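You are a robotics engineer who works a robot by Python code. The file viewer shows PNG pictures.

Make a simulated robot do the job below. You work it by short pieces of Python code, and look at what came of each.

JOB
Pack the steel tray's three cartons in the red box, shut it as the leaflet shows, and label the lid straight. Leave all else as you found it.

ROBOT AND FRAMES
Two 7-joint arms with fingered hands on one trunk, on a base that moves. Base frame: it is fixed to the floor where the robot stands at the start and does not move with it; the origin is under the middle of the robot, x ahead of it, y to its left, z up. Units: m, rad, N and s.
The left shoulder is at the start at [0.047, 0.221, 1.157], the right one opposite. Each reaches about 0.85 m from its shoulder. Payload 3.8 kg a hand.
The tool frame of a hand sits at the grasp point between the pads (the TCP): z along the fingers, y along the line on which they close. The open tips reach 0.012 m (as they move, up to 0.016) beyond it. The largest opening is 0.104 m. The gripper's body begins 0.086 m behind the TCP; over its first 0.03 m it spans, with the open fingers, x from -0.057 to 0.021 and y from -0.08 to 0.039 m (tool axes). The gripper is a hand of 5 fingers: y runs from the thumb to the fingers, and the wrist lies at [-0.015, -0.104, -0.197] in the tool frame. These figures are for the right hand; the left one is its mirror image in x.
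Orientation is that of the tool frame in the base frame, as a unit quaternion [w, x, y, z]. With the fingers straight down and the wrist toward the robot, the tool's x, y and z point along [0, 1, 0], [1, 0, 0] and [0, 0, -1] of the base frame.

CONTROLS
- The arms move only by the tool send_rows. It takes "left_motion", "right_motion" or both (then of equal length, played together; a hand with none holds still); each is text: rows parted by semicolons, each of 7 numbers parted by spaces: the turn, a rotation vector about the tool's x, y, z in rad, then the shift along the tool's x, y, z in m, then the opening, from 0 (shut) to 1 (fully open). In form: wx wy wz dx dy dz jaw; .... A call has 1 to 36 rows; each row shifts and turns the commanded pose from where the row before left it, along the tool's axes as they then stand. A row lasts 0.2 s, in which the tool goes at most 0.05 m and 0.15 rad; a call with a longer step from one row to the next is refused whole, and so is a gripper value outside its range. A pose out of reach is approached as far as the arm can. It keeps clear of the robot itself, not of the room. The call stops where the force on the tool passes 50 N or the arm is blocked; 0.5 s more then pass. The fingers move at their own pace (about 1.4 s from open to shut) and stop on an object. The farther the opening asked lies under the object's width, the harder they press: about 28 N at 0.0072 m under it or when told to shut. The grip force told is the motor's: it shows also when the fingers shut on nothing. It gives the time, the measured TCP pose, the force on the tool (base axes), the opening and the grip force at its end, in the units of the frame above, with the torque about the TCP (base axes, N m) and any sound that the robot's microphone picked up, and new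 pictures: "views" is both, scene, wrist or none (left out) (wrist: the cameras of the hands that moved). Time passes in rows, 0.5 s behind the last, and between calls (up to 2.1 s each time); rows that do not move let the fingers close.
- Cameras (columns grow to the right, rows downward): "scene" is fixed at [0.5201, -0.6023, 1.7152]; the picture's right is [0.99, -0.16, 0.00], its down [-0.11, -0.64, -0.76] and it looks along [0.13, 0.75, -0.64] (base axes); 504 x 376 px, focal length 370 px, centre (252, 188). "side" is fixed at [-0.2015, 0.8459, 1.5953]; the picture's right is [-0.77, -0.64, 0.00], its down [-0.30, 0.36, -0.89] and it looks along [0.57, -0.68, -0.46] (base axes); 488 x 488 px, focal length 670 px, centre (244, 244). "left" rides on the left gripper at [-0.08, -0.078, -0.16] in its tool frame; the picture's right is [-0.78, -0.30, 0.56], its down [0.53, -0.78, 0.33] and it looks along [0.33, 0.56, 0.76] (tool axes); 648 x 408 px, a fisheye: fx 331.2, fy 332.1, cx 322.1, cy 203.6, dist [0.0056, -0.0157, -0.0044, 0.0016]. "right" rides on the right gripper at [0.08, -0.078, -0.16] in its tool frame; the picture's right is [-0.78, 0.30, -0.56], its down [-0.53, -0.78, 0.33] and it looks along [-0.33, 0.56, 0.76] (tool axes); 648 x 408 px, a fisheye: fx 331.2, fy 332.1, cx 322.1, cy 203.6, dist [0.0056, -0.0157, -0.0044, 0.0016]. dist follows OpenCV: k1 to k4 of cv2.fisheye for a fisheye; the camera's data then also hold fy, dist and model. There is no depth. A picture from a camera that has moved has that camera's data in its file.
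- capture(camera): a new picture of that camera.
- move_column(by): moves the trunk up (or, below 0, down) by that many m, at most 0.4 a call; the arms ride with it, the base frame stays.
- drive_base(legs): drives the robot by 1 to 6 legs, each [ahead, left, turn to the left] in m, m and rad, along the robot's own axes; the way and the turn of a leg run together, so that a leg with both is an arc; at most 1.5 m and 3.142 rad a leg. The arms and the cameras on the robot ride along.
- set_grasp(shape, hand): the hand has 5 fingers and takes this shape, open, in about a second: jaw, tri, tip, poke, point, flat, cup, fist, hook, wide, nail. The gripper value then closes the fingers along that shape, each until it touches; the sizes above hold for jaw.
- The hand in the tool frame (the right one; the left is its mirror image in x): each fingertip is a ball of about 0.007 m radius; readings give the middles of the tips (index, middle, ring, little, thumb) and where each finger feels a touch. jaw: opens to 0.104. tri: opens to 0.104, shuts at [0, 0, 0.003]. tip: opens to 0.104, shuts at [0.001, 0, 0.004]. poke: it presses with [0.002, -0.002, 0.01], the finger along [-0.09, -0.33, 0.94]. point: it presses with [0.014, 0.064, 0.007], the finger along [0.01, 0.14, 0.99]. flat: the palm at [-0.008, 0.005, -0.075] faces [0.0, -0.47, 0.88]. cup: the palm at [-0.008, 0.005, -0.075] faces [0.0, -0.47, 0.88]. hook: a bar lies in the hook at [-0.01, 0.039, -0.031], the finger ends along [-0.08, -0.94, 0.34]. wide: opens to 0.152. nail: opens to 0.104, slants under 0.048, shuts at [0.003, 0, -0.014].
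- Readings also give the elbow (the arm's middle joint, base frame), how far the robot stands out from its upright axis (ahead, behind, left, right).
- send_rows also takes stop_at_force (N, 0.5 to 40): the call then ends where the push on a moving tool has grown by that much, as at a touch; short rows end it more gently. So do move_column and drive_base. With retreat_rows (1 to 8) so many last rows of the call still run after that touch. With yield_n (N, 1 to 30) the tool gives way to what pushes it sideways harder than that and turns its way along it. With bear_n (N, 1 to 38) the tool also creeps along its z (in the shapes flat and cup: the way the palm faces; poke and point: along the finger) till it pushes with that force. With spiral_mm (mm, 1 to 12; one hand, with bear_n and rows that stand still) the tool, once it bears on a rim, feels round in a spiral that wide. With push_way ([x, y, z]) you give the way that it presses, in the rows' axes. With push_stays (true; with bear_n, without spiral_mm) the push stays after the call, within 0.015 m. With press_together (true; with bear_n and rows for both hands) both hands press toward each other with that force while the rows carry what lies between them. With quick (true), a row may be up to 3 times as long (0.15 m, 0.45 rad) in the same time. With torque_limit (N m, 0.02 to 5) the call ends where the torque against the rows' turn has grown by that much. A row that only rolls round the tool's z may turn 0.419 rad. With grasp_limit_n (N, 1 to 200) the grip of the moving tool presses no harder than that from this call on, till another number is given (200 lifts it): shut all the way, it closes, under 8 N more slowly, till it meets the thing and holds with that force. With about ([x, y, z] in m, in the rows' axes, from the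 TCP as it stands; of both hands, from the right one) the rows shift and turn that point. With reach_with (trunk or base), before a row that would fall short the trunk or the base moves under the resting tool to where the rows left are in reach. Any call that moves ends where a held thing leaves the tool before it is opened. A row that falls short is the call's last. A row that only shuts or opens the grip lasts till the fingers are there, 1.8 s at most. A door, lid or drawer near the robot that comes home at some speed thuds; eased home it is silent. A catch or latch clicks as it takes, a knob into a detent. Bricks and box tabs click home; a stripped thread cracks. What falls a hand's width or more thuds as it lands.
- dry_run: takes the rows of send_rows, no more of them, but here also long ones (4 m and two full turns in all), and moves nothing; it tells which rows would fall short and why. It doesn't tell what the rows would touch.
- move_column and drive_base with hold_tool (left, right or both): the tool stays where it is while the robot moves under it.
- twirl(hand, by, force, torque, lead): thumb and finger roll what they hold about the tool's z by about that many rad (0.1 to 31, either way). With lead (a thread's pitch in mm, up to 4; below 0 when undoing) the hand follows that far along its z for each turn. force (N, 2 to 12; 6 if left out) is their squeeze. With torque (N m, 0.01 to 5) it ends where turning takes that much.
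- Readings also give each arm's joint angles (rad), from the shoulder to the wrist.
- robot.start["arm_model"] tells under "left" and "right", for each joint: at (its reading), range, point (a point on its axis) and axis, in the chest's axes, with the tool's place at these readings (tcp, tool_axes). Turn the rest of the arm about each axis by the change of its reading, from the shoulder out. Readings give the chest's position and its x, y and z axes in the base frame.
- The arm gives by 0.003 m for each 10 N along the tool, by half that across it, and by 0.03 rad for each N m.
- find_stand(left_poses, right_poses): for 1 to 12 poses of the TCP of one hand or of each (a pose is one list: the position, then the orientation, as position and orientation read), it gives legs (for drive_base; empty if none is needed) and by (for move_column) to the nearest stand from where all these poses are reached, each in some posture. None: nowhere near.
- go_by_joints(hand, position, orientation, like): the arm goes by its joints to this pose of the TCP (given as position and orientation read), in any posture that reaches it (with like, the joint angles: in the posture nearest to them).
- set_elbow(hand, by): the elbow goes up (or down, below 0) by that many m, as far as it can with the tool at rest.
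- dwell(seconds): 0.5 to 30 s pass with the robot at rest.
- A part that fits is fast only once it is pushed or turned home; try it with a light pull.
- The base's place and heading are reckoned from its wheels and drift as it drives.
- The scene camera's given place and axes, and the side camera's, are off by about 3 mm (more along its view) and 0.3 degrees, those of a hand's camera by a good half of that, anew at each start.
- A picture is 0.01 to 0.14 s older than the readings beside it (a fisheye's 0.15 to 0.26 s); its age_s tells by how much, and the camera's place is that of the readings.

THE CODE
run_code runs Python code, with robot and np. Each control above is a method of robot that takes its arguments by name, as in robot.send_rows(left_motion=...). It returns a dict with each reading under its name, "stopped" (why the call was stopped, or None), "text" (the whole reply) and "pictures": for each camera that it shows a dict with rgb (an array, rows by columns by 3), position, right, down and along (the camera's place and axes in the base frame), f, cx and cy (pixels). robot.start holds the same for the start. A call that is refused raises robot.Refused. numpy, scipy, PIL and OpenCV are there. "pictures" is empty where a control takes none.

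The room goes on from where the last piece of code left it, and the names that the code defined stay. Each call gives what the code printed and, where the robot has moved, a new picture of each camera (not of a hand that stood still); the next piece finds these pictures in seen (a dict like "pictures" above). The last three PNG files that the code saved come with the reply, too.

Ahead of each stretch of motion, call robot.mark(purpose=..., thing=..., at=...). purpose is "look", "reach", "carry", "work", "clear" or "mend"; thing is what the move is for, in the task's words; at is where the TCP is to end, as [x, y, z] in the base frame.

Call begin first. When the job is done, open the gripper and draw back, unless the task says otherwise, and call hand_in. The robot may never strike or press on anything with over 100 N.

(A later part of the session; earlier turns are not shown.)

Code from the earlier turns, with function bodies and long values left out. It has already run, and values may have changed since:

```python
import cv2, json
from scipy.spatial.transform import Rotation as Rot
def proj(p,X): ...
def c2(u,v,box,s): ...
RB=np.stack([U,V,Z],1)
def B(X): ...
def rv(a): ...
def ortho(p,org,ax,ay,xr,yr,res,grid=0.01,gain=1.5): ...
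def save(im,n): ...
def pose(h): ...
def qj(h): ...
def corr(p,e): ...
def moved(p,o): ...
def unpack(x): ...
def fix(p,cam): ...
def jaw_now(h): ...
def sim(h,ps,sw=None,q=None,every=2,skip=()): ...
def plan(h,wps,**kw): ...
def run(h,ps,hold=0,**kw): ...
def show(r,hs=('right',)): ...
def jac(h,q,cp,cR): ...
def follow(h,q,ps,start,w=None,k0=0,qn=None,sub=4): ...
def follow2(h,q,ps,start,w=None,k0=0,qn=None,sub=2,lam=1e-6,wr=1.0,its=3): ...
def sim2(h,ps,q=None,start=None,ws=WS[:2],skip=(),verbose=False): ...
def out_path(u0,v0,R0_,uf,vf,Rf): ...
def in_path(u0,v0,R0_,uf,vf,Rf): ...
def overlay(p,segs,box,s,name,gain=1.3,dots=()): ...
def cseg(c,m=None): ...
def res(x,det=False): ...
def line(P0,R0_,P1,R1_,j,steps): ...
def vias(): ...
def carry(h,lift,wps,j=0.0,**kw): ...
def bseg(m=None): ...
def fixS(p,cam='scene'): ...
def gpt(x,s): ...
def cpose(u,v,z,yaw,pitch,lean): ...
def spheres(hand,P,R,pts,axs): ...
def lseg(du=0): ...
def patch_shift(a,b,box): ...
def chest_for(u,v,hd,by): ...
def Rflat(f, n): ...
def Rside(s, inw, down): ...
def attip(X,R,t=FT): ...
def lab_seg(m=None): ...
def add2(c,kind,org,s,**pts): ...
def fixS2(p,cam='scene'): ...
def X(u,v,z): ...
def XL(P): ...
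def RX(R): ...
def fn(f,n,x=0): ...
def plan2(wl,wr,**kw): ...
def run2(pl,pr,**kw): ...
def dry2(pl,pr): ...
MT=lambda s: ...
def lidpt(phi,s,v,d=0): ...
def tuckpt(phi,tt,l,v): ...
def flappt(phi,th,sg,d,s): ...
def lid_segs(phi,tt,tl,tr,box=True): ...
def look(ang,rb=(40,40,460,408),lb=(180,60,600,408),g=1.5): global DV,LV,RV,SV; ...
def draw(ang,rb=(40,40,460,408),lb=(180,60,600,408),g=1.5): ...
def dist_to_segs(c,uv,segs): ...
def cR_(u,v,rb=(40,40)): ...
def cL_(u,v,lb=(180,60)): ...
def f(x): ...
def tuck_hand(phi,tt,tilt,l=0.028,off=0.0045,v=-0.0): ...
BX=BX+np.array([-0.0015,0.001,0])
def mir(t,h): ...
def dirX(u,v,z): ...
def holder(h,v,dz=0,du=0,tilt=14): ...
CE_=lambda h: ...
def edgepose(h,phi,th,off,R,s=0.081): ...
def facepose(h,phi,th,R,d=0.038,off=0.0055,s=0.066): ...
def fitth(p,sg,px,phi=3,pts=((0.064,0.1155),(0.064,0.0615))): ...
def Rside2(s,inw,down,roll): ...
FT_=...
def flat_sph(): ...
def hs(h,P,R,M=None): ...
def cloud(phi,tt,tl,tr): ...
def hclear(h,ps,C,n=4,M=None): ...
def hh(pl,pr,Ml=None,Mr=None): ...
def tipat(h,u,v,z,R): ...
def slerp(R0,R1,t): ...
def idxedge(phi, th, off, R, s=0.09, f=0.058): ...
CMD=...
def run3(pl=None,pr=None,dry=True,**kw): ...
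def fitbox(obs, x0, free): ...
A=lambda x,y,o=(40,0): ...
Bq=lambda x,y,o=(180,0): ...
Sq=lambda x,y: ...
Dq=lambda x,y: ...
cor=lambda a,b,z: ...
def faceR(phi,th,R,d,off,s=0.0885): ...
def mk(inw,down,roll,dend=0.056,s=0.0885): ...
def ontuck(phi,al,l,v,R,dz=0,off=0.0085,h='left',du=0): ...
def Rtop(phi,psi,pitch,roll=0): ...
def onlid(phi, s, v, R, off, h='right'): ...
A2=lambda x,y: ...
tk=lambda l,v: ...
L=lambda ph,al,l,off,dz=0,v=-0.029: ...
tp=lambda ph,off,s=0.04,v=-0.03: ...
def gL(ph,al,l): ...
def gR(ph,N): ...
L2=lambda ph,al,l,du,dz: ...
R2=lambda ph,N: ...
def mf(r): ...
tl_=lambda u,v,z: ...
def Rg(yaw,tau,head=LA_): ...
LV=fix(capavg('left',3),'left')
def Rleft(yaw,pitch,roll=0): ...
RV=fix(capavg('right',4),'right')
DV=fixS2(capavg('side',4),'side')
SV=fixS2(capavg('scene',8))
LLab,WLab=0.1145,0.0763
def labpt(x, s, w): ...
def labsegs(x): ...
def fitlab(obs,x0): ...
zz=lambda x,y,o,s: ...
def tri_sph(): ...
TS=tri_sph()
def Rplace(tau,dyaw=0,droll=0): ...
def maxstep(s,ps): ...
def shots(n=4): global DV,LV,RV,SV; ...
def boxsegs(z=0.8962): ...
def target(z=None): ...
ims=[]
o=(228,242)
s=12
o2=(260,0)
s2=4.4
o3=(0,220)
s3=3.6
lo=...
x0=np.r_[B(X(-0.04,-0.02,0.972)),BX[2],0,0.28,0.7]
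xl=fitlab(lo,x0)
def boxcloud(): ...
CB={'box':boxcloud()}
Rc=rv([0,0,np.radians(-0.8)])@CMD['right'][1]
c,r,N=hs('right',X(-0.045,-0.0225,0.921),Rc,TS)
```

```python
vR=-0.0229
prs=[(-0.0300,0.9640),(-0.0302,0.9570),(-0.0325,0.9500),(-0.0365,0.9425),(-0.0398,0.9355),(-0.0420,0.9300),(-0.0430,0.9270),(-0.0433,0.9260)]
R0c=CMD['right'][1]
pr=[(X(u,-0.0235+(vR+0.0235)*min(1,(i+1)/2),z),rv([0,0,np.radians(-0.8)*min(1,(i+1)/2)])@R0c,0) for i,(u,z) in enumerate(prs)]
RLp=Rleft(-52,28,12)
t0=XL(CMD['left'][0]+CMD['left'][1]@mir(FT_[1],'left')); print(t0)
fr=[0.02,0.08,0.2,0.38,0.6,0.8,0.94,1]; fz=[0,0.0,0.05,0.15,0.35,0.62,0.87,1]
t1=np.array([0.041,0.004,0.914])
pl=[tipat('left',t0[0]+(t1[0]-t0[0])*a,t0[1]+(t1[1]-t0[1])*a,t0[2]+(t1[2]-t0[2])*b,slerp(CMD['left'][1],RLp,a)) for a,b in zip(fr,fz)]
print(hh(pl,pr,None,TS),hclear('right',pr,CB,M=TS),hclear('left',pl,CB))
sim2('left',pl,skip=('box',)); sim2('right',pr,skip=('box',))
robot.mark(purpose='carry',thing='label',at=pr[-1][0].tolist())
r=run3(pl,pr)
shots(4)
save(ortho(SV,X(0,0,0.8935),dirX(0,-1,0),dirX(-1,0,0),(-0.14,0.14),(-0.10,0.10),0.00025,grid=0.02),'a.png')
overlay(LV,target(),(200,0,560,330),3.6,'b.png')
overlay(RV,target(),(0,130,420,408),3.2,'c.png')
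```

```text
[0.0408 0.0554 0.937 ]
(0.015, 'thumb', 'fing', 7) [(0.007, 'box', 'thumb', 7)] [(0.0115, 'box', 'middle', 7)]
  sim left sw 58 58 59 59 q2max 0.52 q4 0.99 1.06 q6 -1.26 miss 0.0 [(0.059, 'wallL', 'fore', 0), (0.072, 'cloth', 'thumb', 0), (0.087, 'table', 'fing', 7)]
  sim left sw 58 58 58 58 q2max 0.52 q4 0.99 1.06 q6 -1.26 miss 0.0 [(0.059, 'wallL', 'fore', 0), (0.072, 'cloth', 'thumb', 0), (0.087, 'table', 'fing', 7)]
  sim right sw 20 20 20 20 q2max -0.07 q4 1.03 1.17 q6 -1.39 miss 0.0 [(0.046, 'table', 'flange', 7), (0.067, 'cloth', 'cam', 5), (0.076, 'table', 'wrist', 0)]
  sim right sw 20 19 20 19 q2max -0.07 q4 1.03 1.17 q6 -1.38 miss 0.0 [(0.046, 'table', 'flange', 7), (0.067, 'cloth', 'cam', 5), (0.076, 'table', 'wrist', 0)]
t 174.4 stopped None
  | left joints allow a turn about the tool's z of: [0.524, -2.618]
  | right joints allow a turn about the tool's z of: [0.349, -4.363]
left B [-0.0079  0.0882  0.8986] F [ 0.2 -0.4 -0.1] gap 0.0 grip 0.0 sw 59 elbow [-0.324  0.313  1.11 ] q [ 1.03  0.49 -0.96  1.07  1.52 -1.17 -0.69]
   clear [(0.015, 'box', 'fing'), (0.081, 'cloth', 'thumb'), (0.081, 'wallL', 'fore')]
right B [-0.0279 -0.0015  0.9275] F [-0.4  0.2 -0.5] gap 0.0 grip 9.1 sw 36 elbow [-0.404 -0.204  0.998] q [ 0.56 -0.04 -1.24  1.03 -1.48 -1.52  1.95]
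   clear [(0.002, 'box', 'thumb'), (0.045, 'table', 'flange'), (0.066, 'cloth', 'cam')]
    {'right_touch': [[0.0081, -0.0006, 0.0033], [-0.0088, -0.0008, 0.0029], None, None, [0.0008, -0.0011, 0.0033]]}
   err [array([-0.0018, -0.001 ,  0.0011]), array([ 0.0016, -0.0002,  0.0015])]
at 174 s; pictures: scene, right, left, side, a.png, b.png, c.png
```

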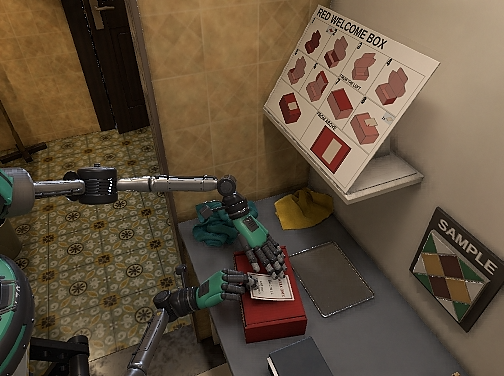

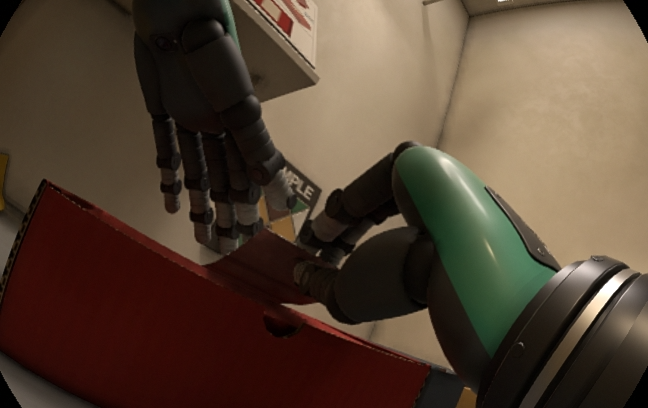

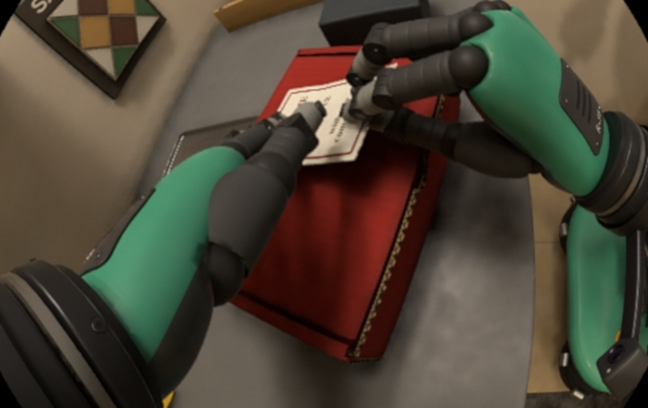

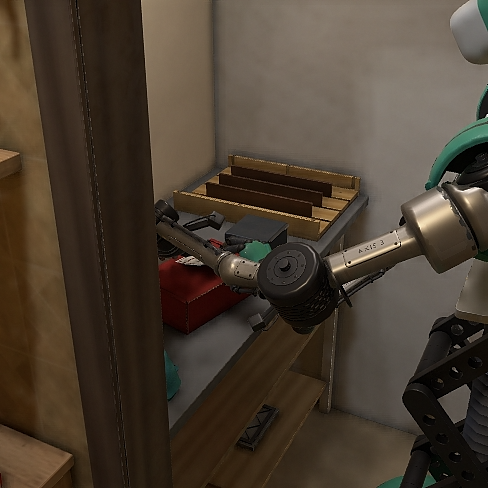

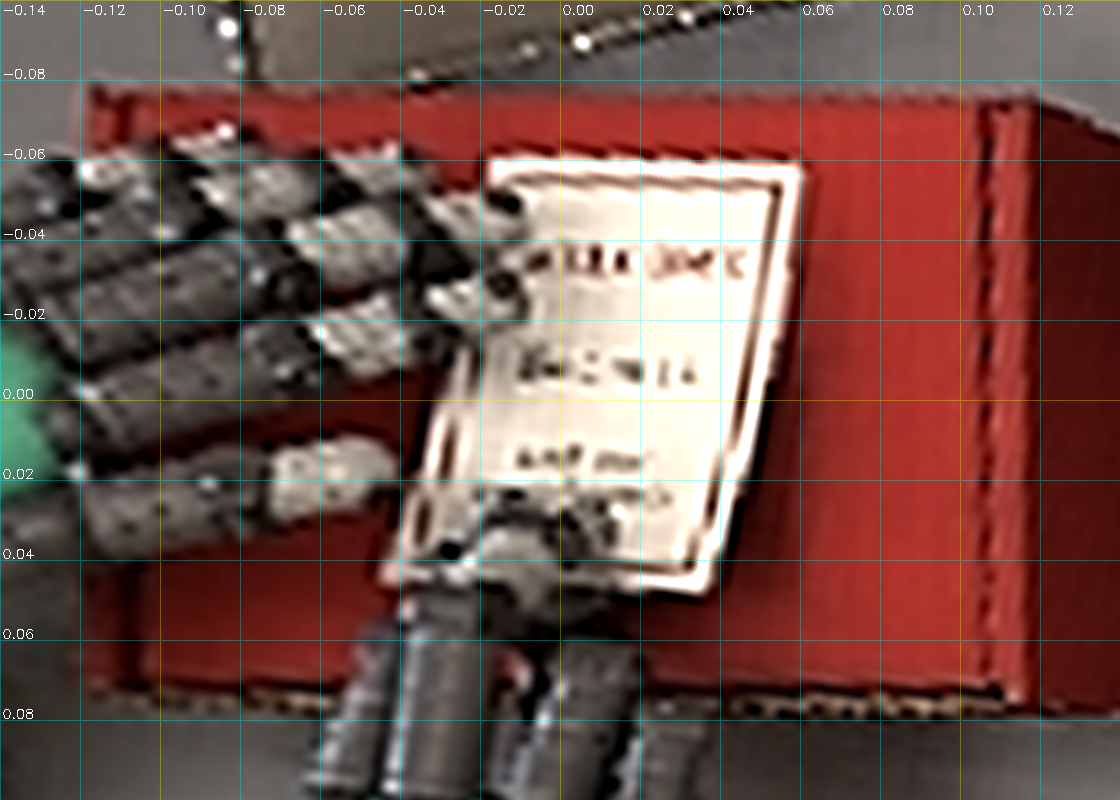

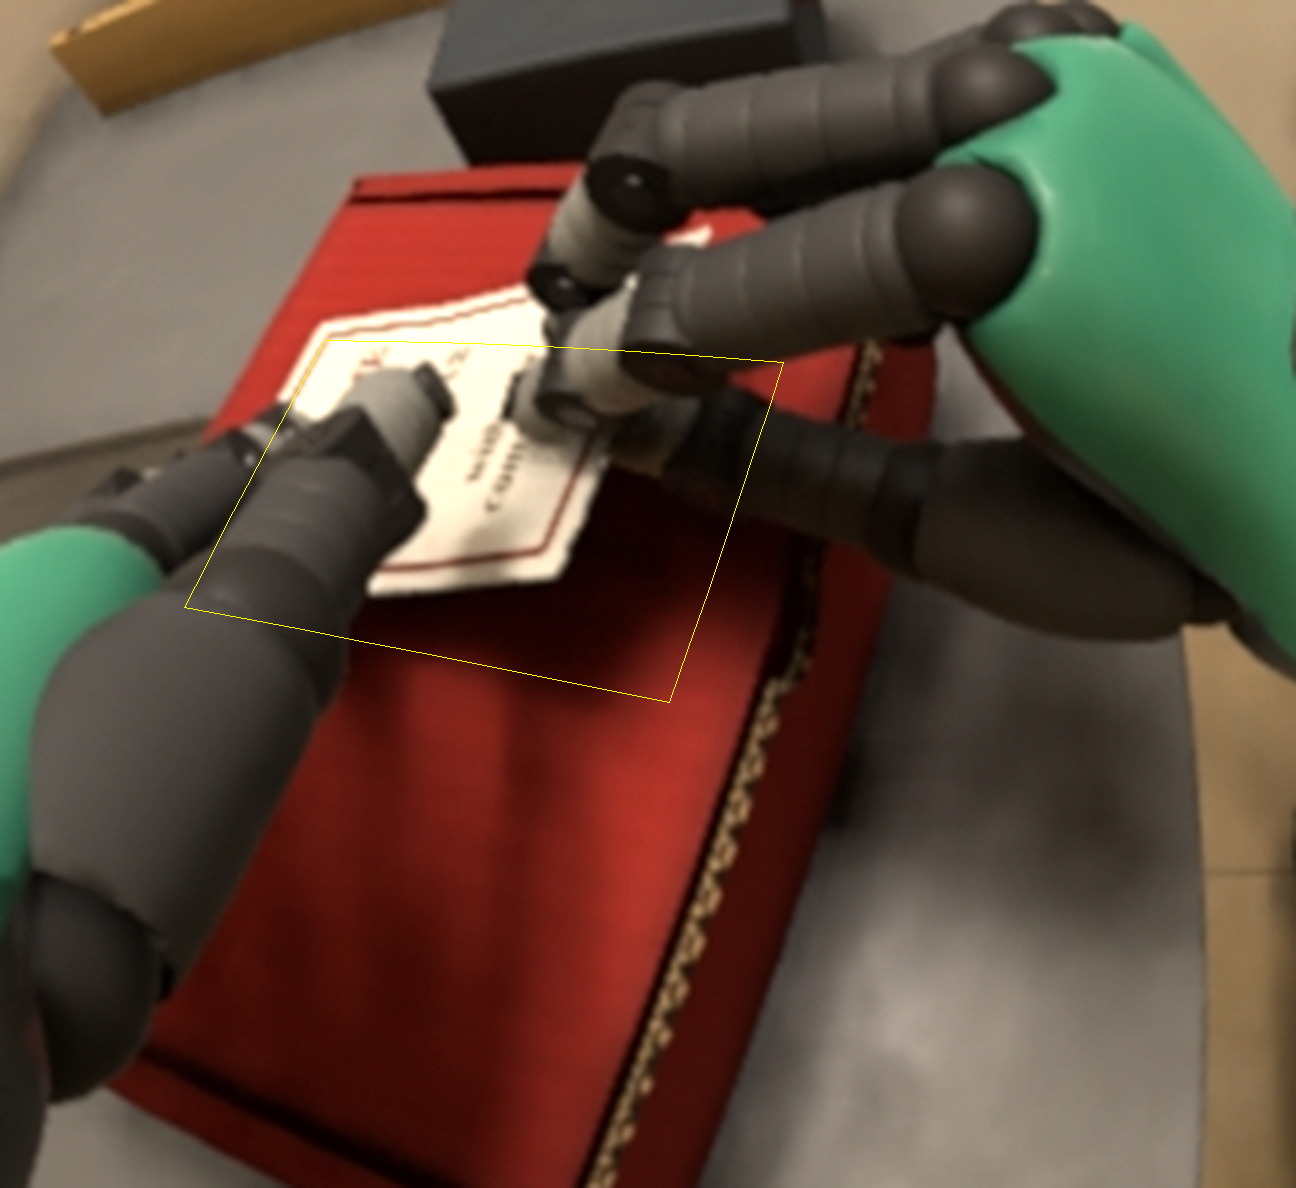

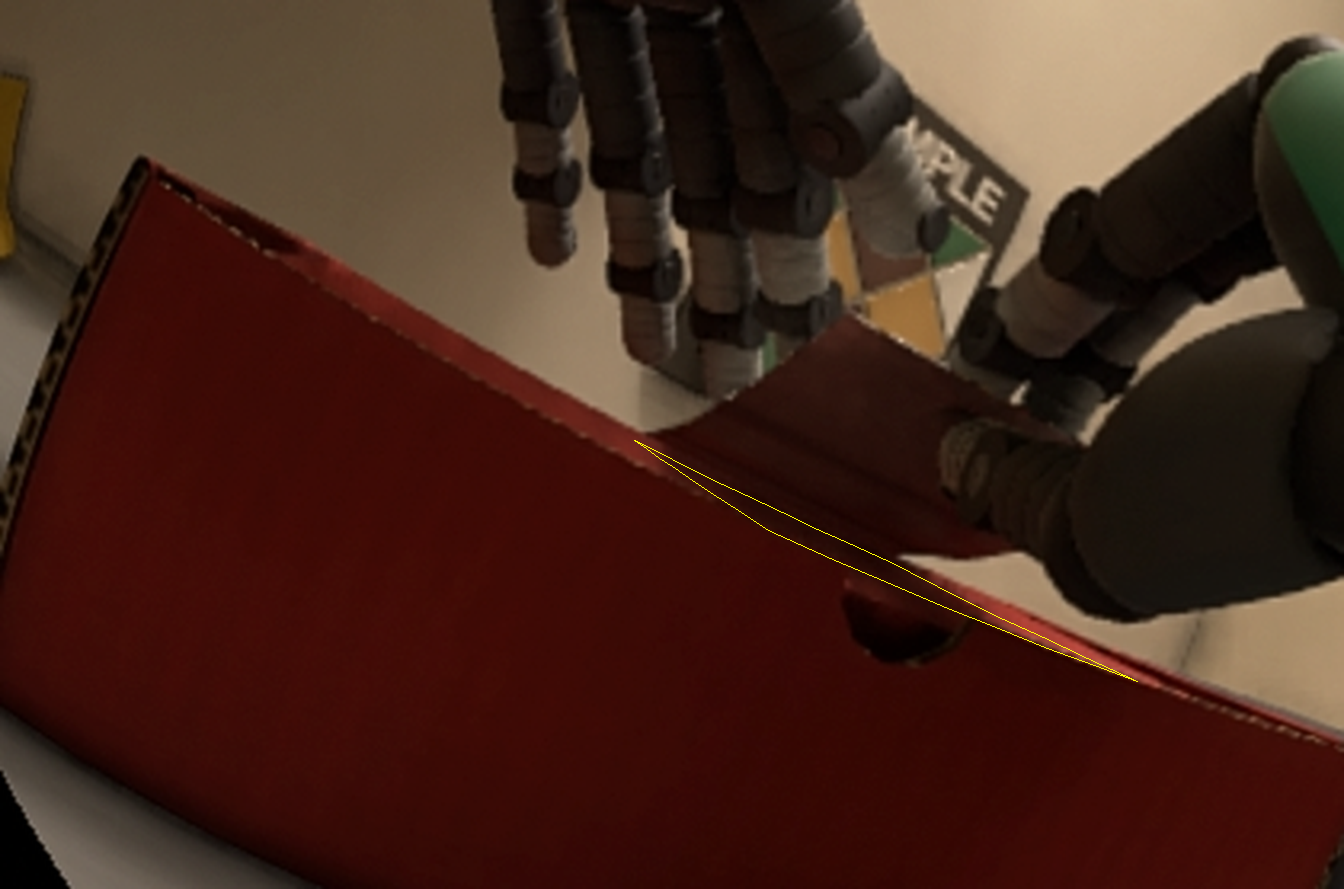

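```python
shots(8)
print('measured vs cmd R',np.degrees(RB.T@Rot.from_matrix(pose('right')[1]@CMD['right'][1].T).as_rotvec()).round(2),XL(pose('right')[0]).round(4))
def edge(pic,z,along,rng,c,half,chan,sign,res=0.0002):
    # along 'v': edge running along v, near u=c ; returns line fit
    ts=np.arange(rng[0],rng[1],0.0005); ds=np.arange(c-half,c+half,res); out=[]
    for t in ts:
        P=np.array([X(d,t,z) if along=='v' else X(t,d,z) for d in ds]); uv=proj(pic,P).astype(np.float32)
        im=cv2.remap(pic['rgb'].astype(np.float32),uv[None,:,0],uv[None,:,1],cv2.INTER_CUBIC)[0]; s=chan(im)
        g=np.clip(sign*np.gradient(s),0,None); k=g.argmax(); m=np.abs(ds-ds[k])<0.0025; out.append((g[m]**2*ds[m]).sum()/((g[m]**2).sum()+1e-9))
    out=np.array(out); a,b=np.polyfit(ts,out,1); e=out-(a*ts+b); ok=np.abs(e)<2.5*e.std(); a,b=np.polyfit(ts[ok],out[ok],1)
    ang=np.degrees(np.arctan(a))*(-1 if along=='v' else 1)
    return round(float(ang),2),round(float(a*ts.mean()+b),4),round(float(e[ok].std()),5)
G=lambda im:im[:,1]; RG=lambda im:im[:,0]-im[:,1]; Rd=lambda im:im[:,0]
print('SV lid back edge',edge(SV,0.8935,'v',(-0.10,0.10),0.075,0.005,RG,-1))
print('SV label far edge',edge(SV,0.8935,'v',(-0.056,0.014),0.059,0.004,G,-1))
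print('SV right gap',edge(SV,0.8935,'u',(-0.065,0.065),-0.104,0.004,Rd,1))
print('SV near edge',edge(SV,0.931,'v',(-0.055,-0.035),-0.054,0.005,G,1))
print('LV lid back edge',edge(LV,0.8935,'v',(-0.10,-0.02),0.075,0.006,RG,-1))
print('LV label far edge',edge(LV,0.8935,'v',(-0.056,-0.03),0.059,0.005,G,-1))
save(ortho(SV,X(0,0,0.8935),dirX(0,-1,0),dirX(-1,0,0),(-0.06,0.08),(-0.085,0.065),0.000125,grid=0.02,gain=1.0),'a.png')
save(ortho(LV,X(0,0,0.8935),dirX(0,-1,0),dirX(-1,0,0),(-0.14,0.14),(-0.10,0.10),0.00025,grid=0.02,gain=1.1),'b.png')
```

```text
measured vs cmd R [ 0.08 -0.18  0.24] [-0.0417 -0.0227  0.9275]
SV lid back edge (-0.43, 0.0763, 0.0005)
SV label far edge (-1.71, 0.0601, 0.00033)
SV right gap (-0.11, -0.1044, 0.00057)
SV near edge (-0.91, -0.051, 0.00035)
LV lid back edge (-0.51, 0.0773, 0.00041)
LV label far edge (17.46, 0.0589, 0.00164)
at 174 s; pictures: a.png, b.png
```

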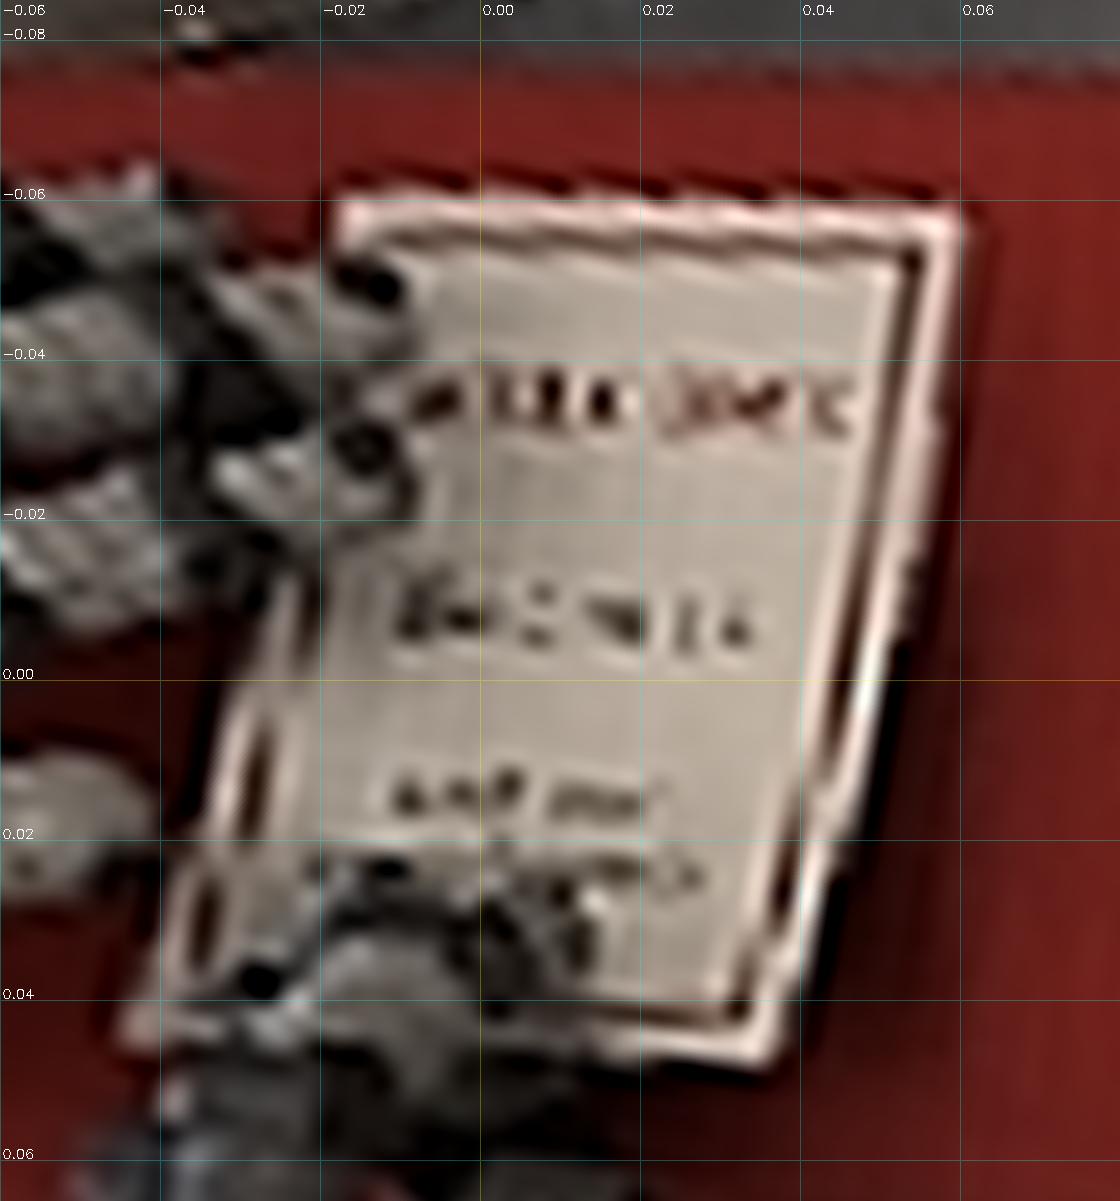

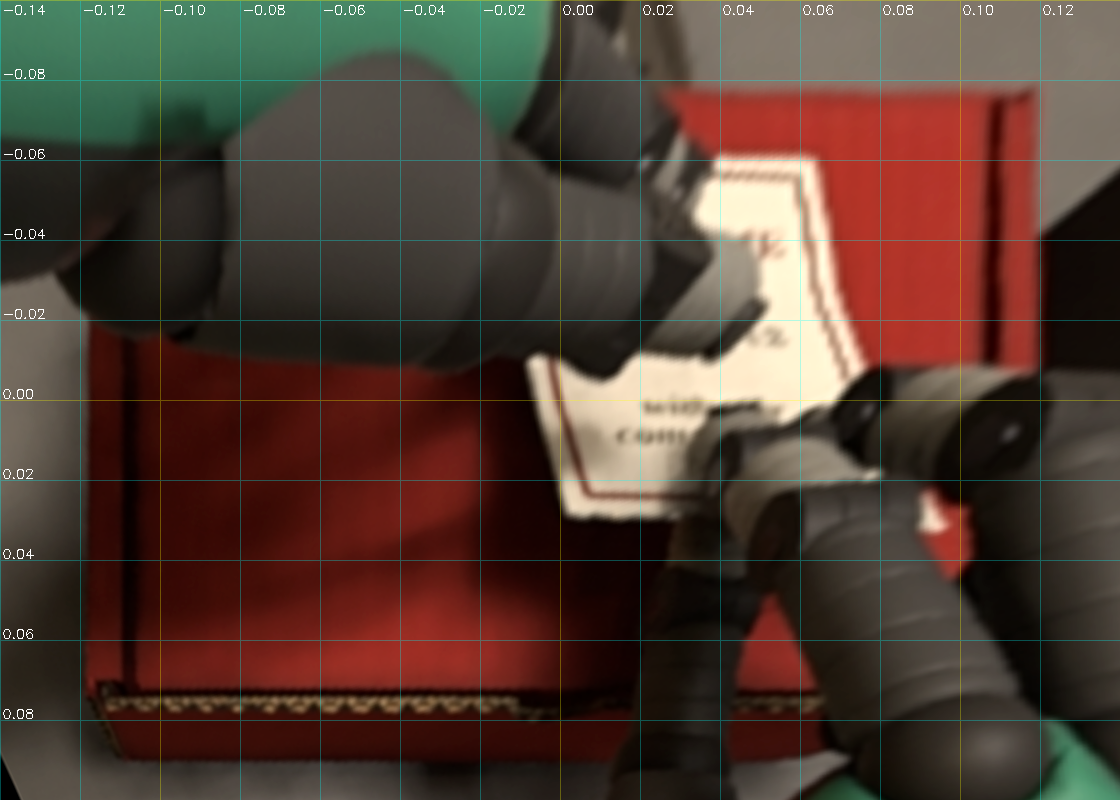

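```python
P0,R0c,_=CMD['right']; l0=XL(P0)
pr=[(X(l0[0]-0.0025*a,l0[1]+0.0006*a,l0[2]-0.001*a),rv([0,0,np.radians(1.5*a)])@R0c,0) for a in(0.4,0.8,1)]
pl=[tipat('left',0.041+0.001*a,0.004,0.914-0.009*a,RLp) for a in(0.4,0.8,1)]
print(hh(pl,pr,None,TS),hclear('right',pr,CB,M=TS))
robot.mark(purpose='carry',thing='label',at=pr[-1][0].tolist())
r=run3(pl,pr)
shots(8)
print('measured vs cmd R',np.degrees(RB.T@Rot.from_matrix(pose('right')[1]@CMD['right'][1].T).as_rotvec()).round(2),XL(pose('right')[0]).round(4))
print('SV lid back edge',edge(SV,0.8935,'v',(-0.10,0.10),0.075,0.005,RG,-1))
print('SV label far edge',edge(SV,0.8935,'v',(-0.054,0.012),0.058,0.004,G,-1))
save(ortho(SV,X(0,0,0.8935),dirX(0,-1,0),dirX(-1,0,0),(-0.06,0.08),(-0.085,0.065),0.000125,grid=0.02,gain=1.0),'a.png')
save(ortho(LV,X(0,0,0.8935),dirX(0,-1,0),dirX(-1,0,0),(-0.14,0.14),(-0.10,0.10),0.00025,grid=0.02,gain=1.1),'b.png')
overlay(RV,[],(120,180,400,408),4.5,'c.png',gain=1.8)
```

```text
(0.014, 'thumb', 'fing', 0) [(0.0068, 'box', 'thumb', 1)]
t 175.3 stopped None
  | left joints allow a turn about the tool's z of: [0.524, -2.618]
  | right joints allow a turn about the tool's z of: [0.349, -4.538]
left B [-0.0068  0.0901  0.8902] F [0.  0.2 0.7] gap 0.0 grip 0.1 sw 59 elbow [-0.322  0.31   1.108] q [ 1.03  0.48 -0.96  1.05  1.52 -1.16 -0.71]
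   clear [(0.005, 'box', 'fing'), (0.074, 'cloth', 'thumb'), (0.078, 'table', 'fing')]
right B [-0.0317  0.0013  0.9249] F [-0.6 -0.4  0.6] gap 0.0 grip 8.5 sw 41 elbow [-0.398 -0.208  0.998] q [ 0.6  -0.02 -1.31  1.06 -1.42 -1.54  1.96]
   clear [(0.003, 'box', 'thumb'), (0.045, 'table', 'flange'), (0.07, 'cloth', 'cam')]
    {'right_touch': [[0.0083, -0.0007, 0.0024], [-0.0092, 0.0001, 0.0032], None, None, [0.0015, -0.0006, 0.0032]]}
   err [array([-0.0016,  0.0011,  0.0017]), array([ 0.0002,  0.0015, -0.0001])]
measured vs cmd R [-0.01 -0.3   0.02] [-0.046  -0.0208  0.9249]
SV lid back edge (-0.41, 0.0764, 0.0005)
SV label far edge (-0.12, 0.0571, 0.00035)
at 175 s; pictures: scene, right, left, side, a.png, b.png, c.png
```

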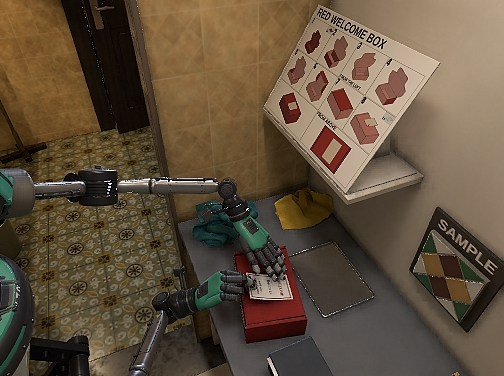

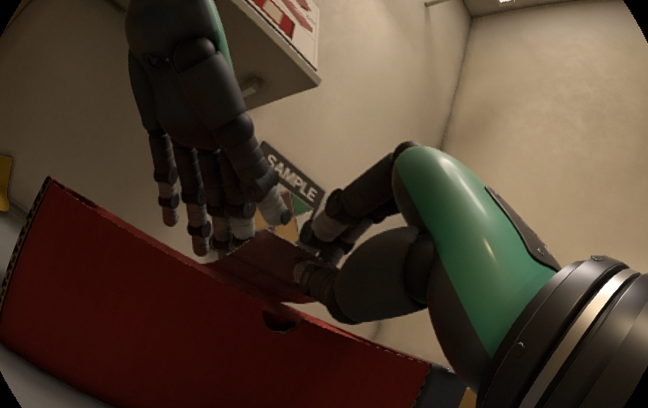

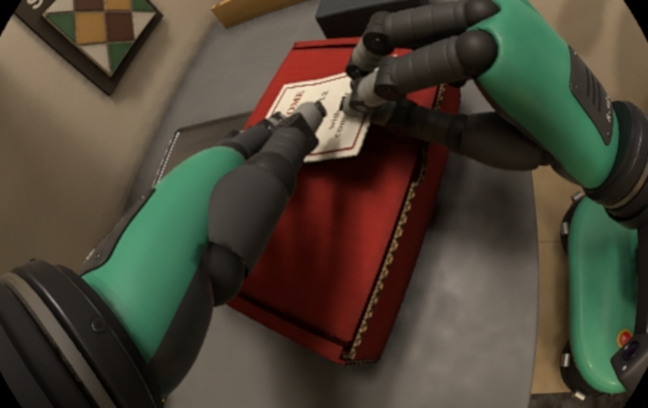

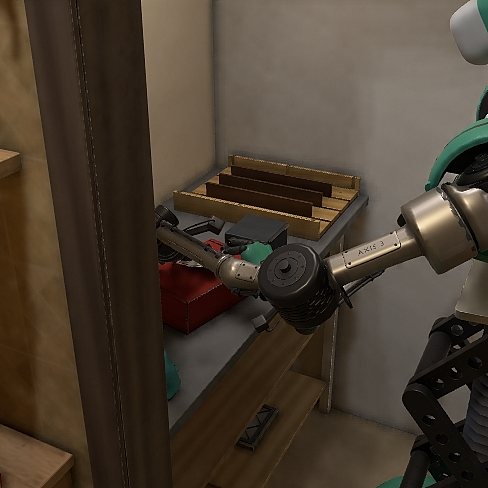

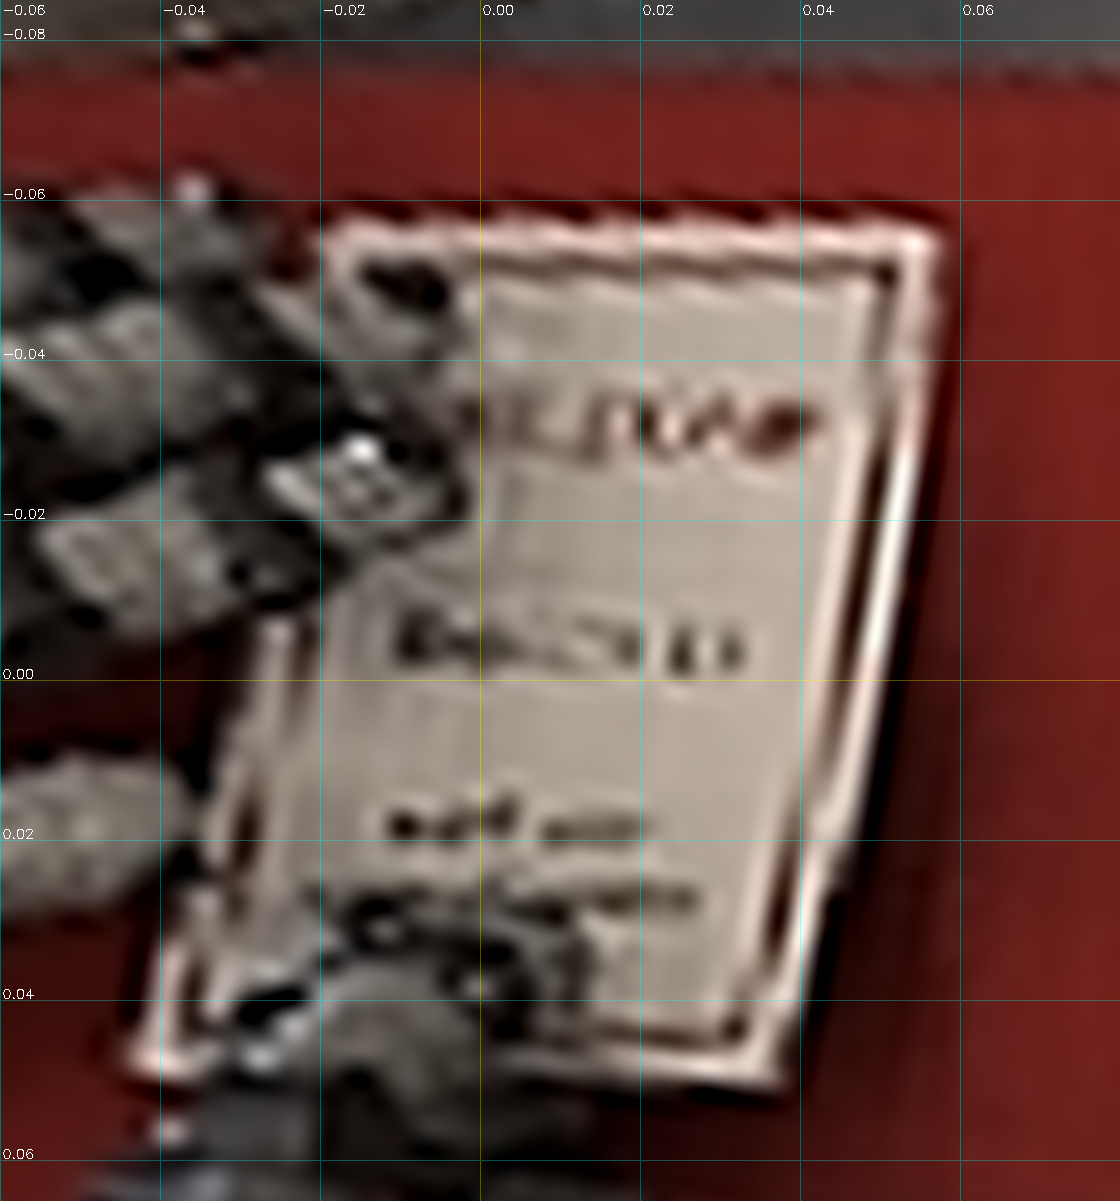

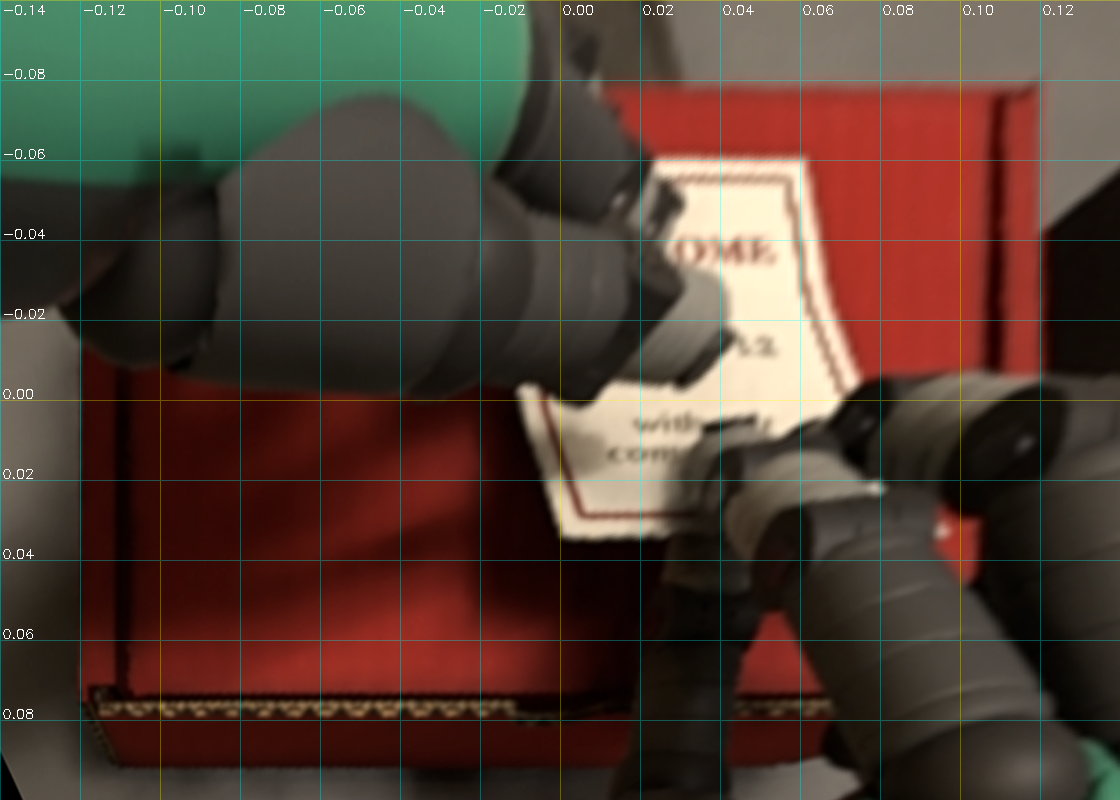

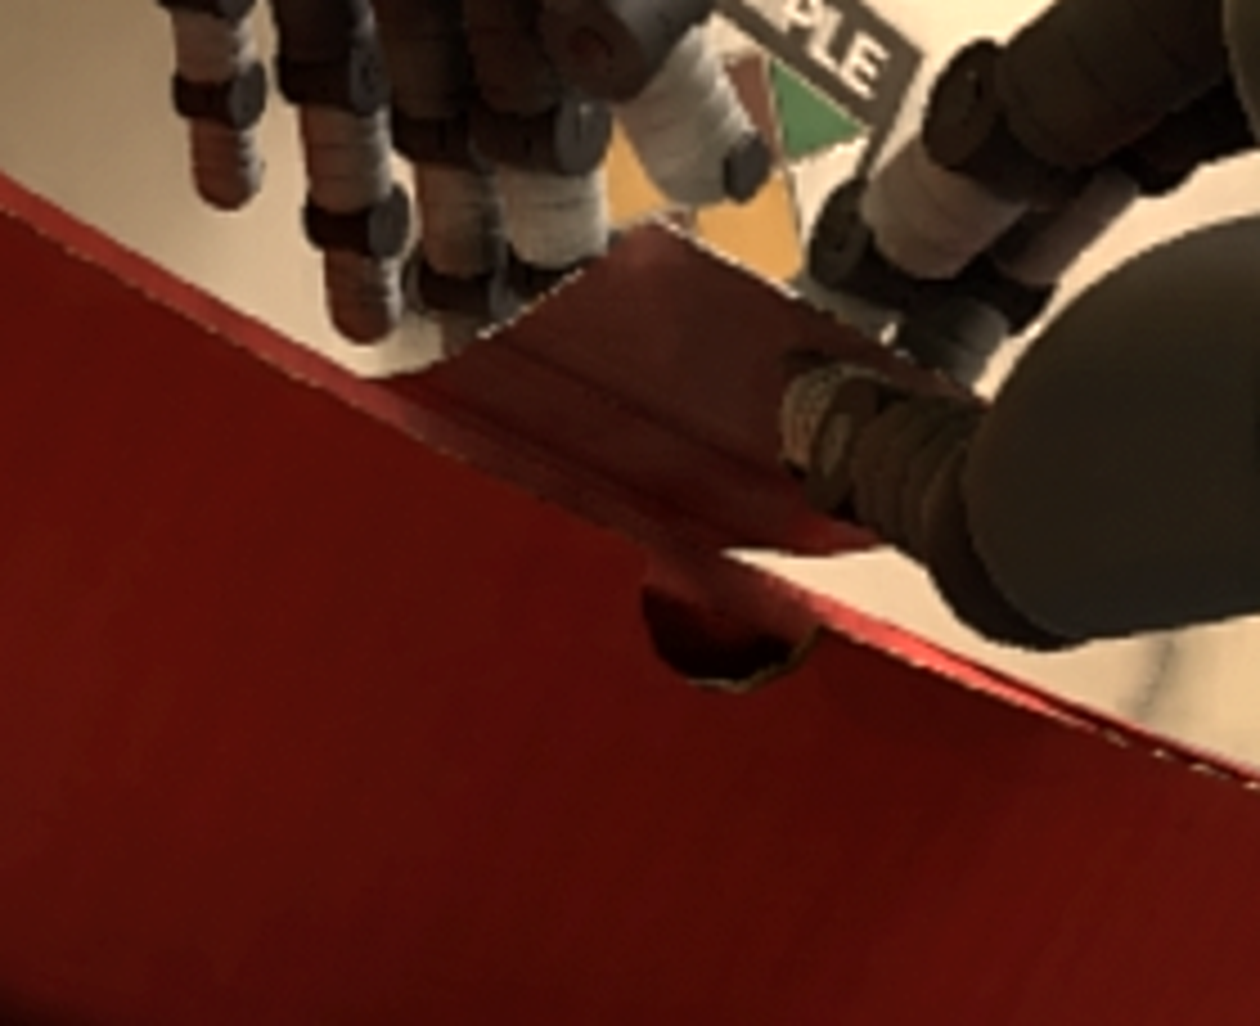

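```python
pl=[tipat('left',0.0425,0.0035,z,RLp) for z in(0.901,0.897,0.894,0.8925,0.8925,0.8925)]
robot.mark(purpose='work',thing='label',at=pl[-1][0].tolist())
r=run3(pl,None); print(mf(r)); print(r.get('left_touch'))
shots(6)
print('SV lid back edge',edge(SV,0.8935,'v',(-0.10,0.10),0.075,0.005,RG,-1))
print('SV label far edge',edge(SV,0.8935,'v',(-0.054,0.005),0.058,0.004,G,-1))
save(ortho(SV,X(0,0,0.8935),dirX(0,-1,0),dirX(-1,0,0),(-0.06,0.08),(-0.085,0.065),0.000125,grid=0.02,gain=1.0),'a.png')
overlay(RV,[],(120,180,400,408),4.5,'c.png',gain=1.8)
```

```text
t 177.0 stopped None
  | left joints allow a turn about the tool's z of: [0.524, -2.618]
left B [-0.0055  0.0881  0.8813] F [-2.4  2.6  5.8] gap 0.0 grip 0.1 sw 59 elbow [-0.324  0.31   1.102] q [ 1.01  0.47 -0.95  1.03  1.52 -1.14 -0.74]
   clear [(-0.003, 'box', 'fing'), (0.069, 'cloth', 'thumb'), (0.07, 'table', 'fing')]
    {'left_mean force': [-1.81, 1.15, 5.27], 'left_touch': [None, [0.0115, 0.1086, -0.0165], [0.0346, 0.0995, -0.0204], None, None]}
right B [-0.0315  0.0011  0.9248] F [ 1.2  0.5 -1.5] gap 0.0 grip 8.8 sw 41 elbow [-0.398 -0.208  0.998] q [ 0.6  -0.02 -1.31  1.05 -1.42 -1.54  1.96]
   clear [(0.002, 'box', 'thumb'), (0.045, 'table', 'flange'), (0.07, 'cloth', 'cam')]
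    {'right_mean force': [0.96, 0.22, -0.8], 'right_touch': [[0.0087, -0.0012, 0.0024], [-0.0095, 0.0001, 0.003], None, None, [0.0002, -0.0007, 0.0031]]}
   err [array([-0.0006, -0.0002,  0.0053]), array([ 0.0003,  0.0012, -0.0002])]
left mean [-1.82  1.14  5.27]
right mean [ 0.96  0.23 -0.8 ]
None
[None, [0.0115, 0.1086, -0.0165], [0.0346, 0.0995, -0.0204], None, None]
SV lid back edge (-0.4, 0.0764, 0.00051)
SV label far edge (-0.34, 0.0549, 0.00024)
at 177 s; pictures: scene, left, side, a.png, c.png
```

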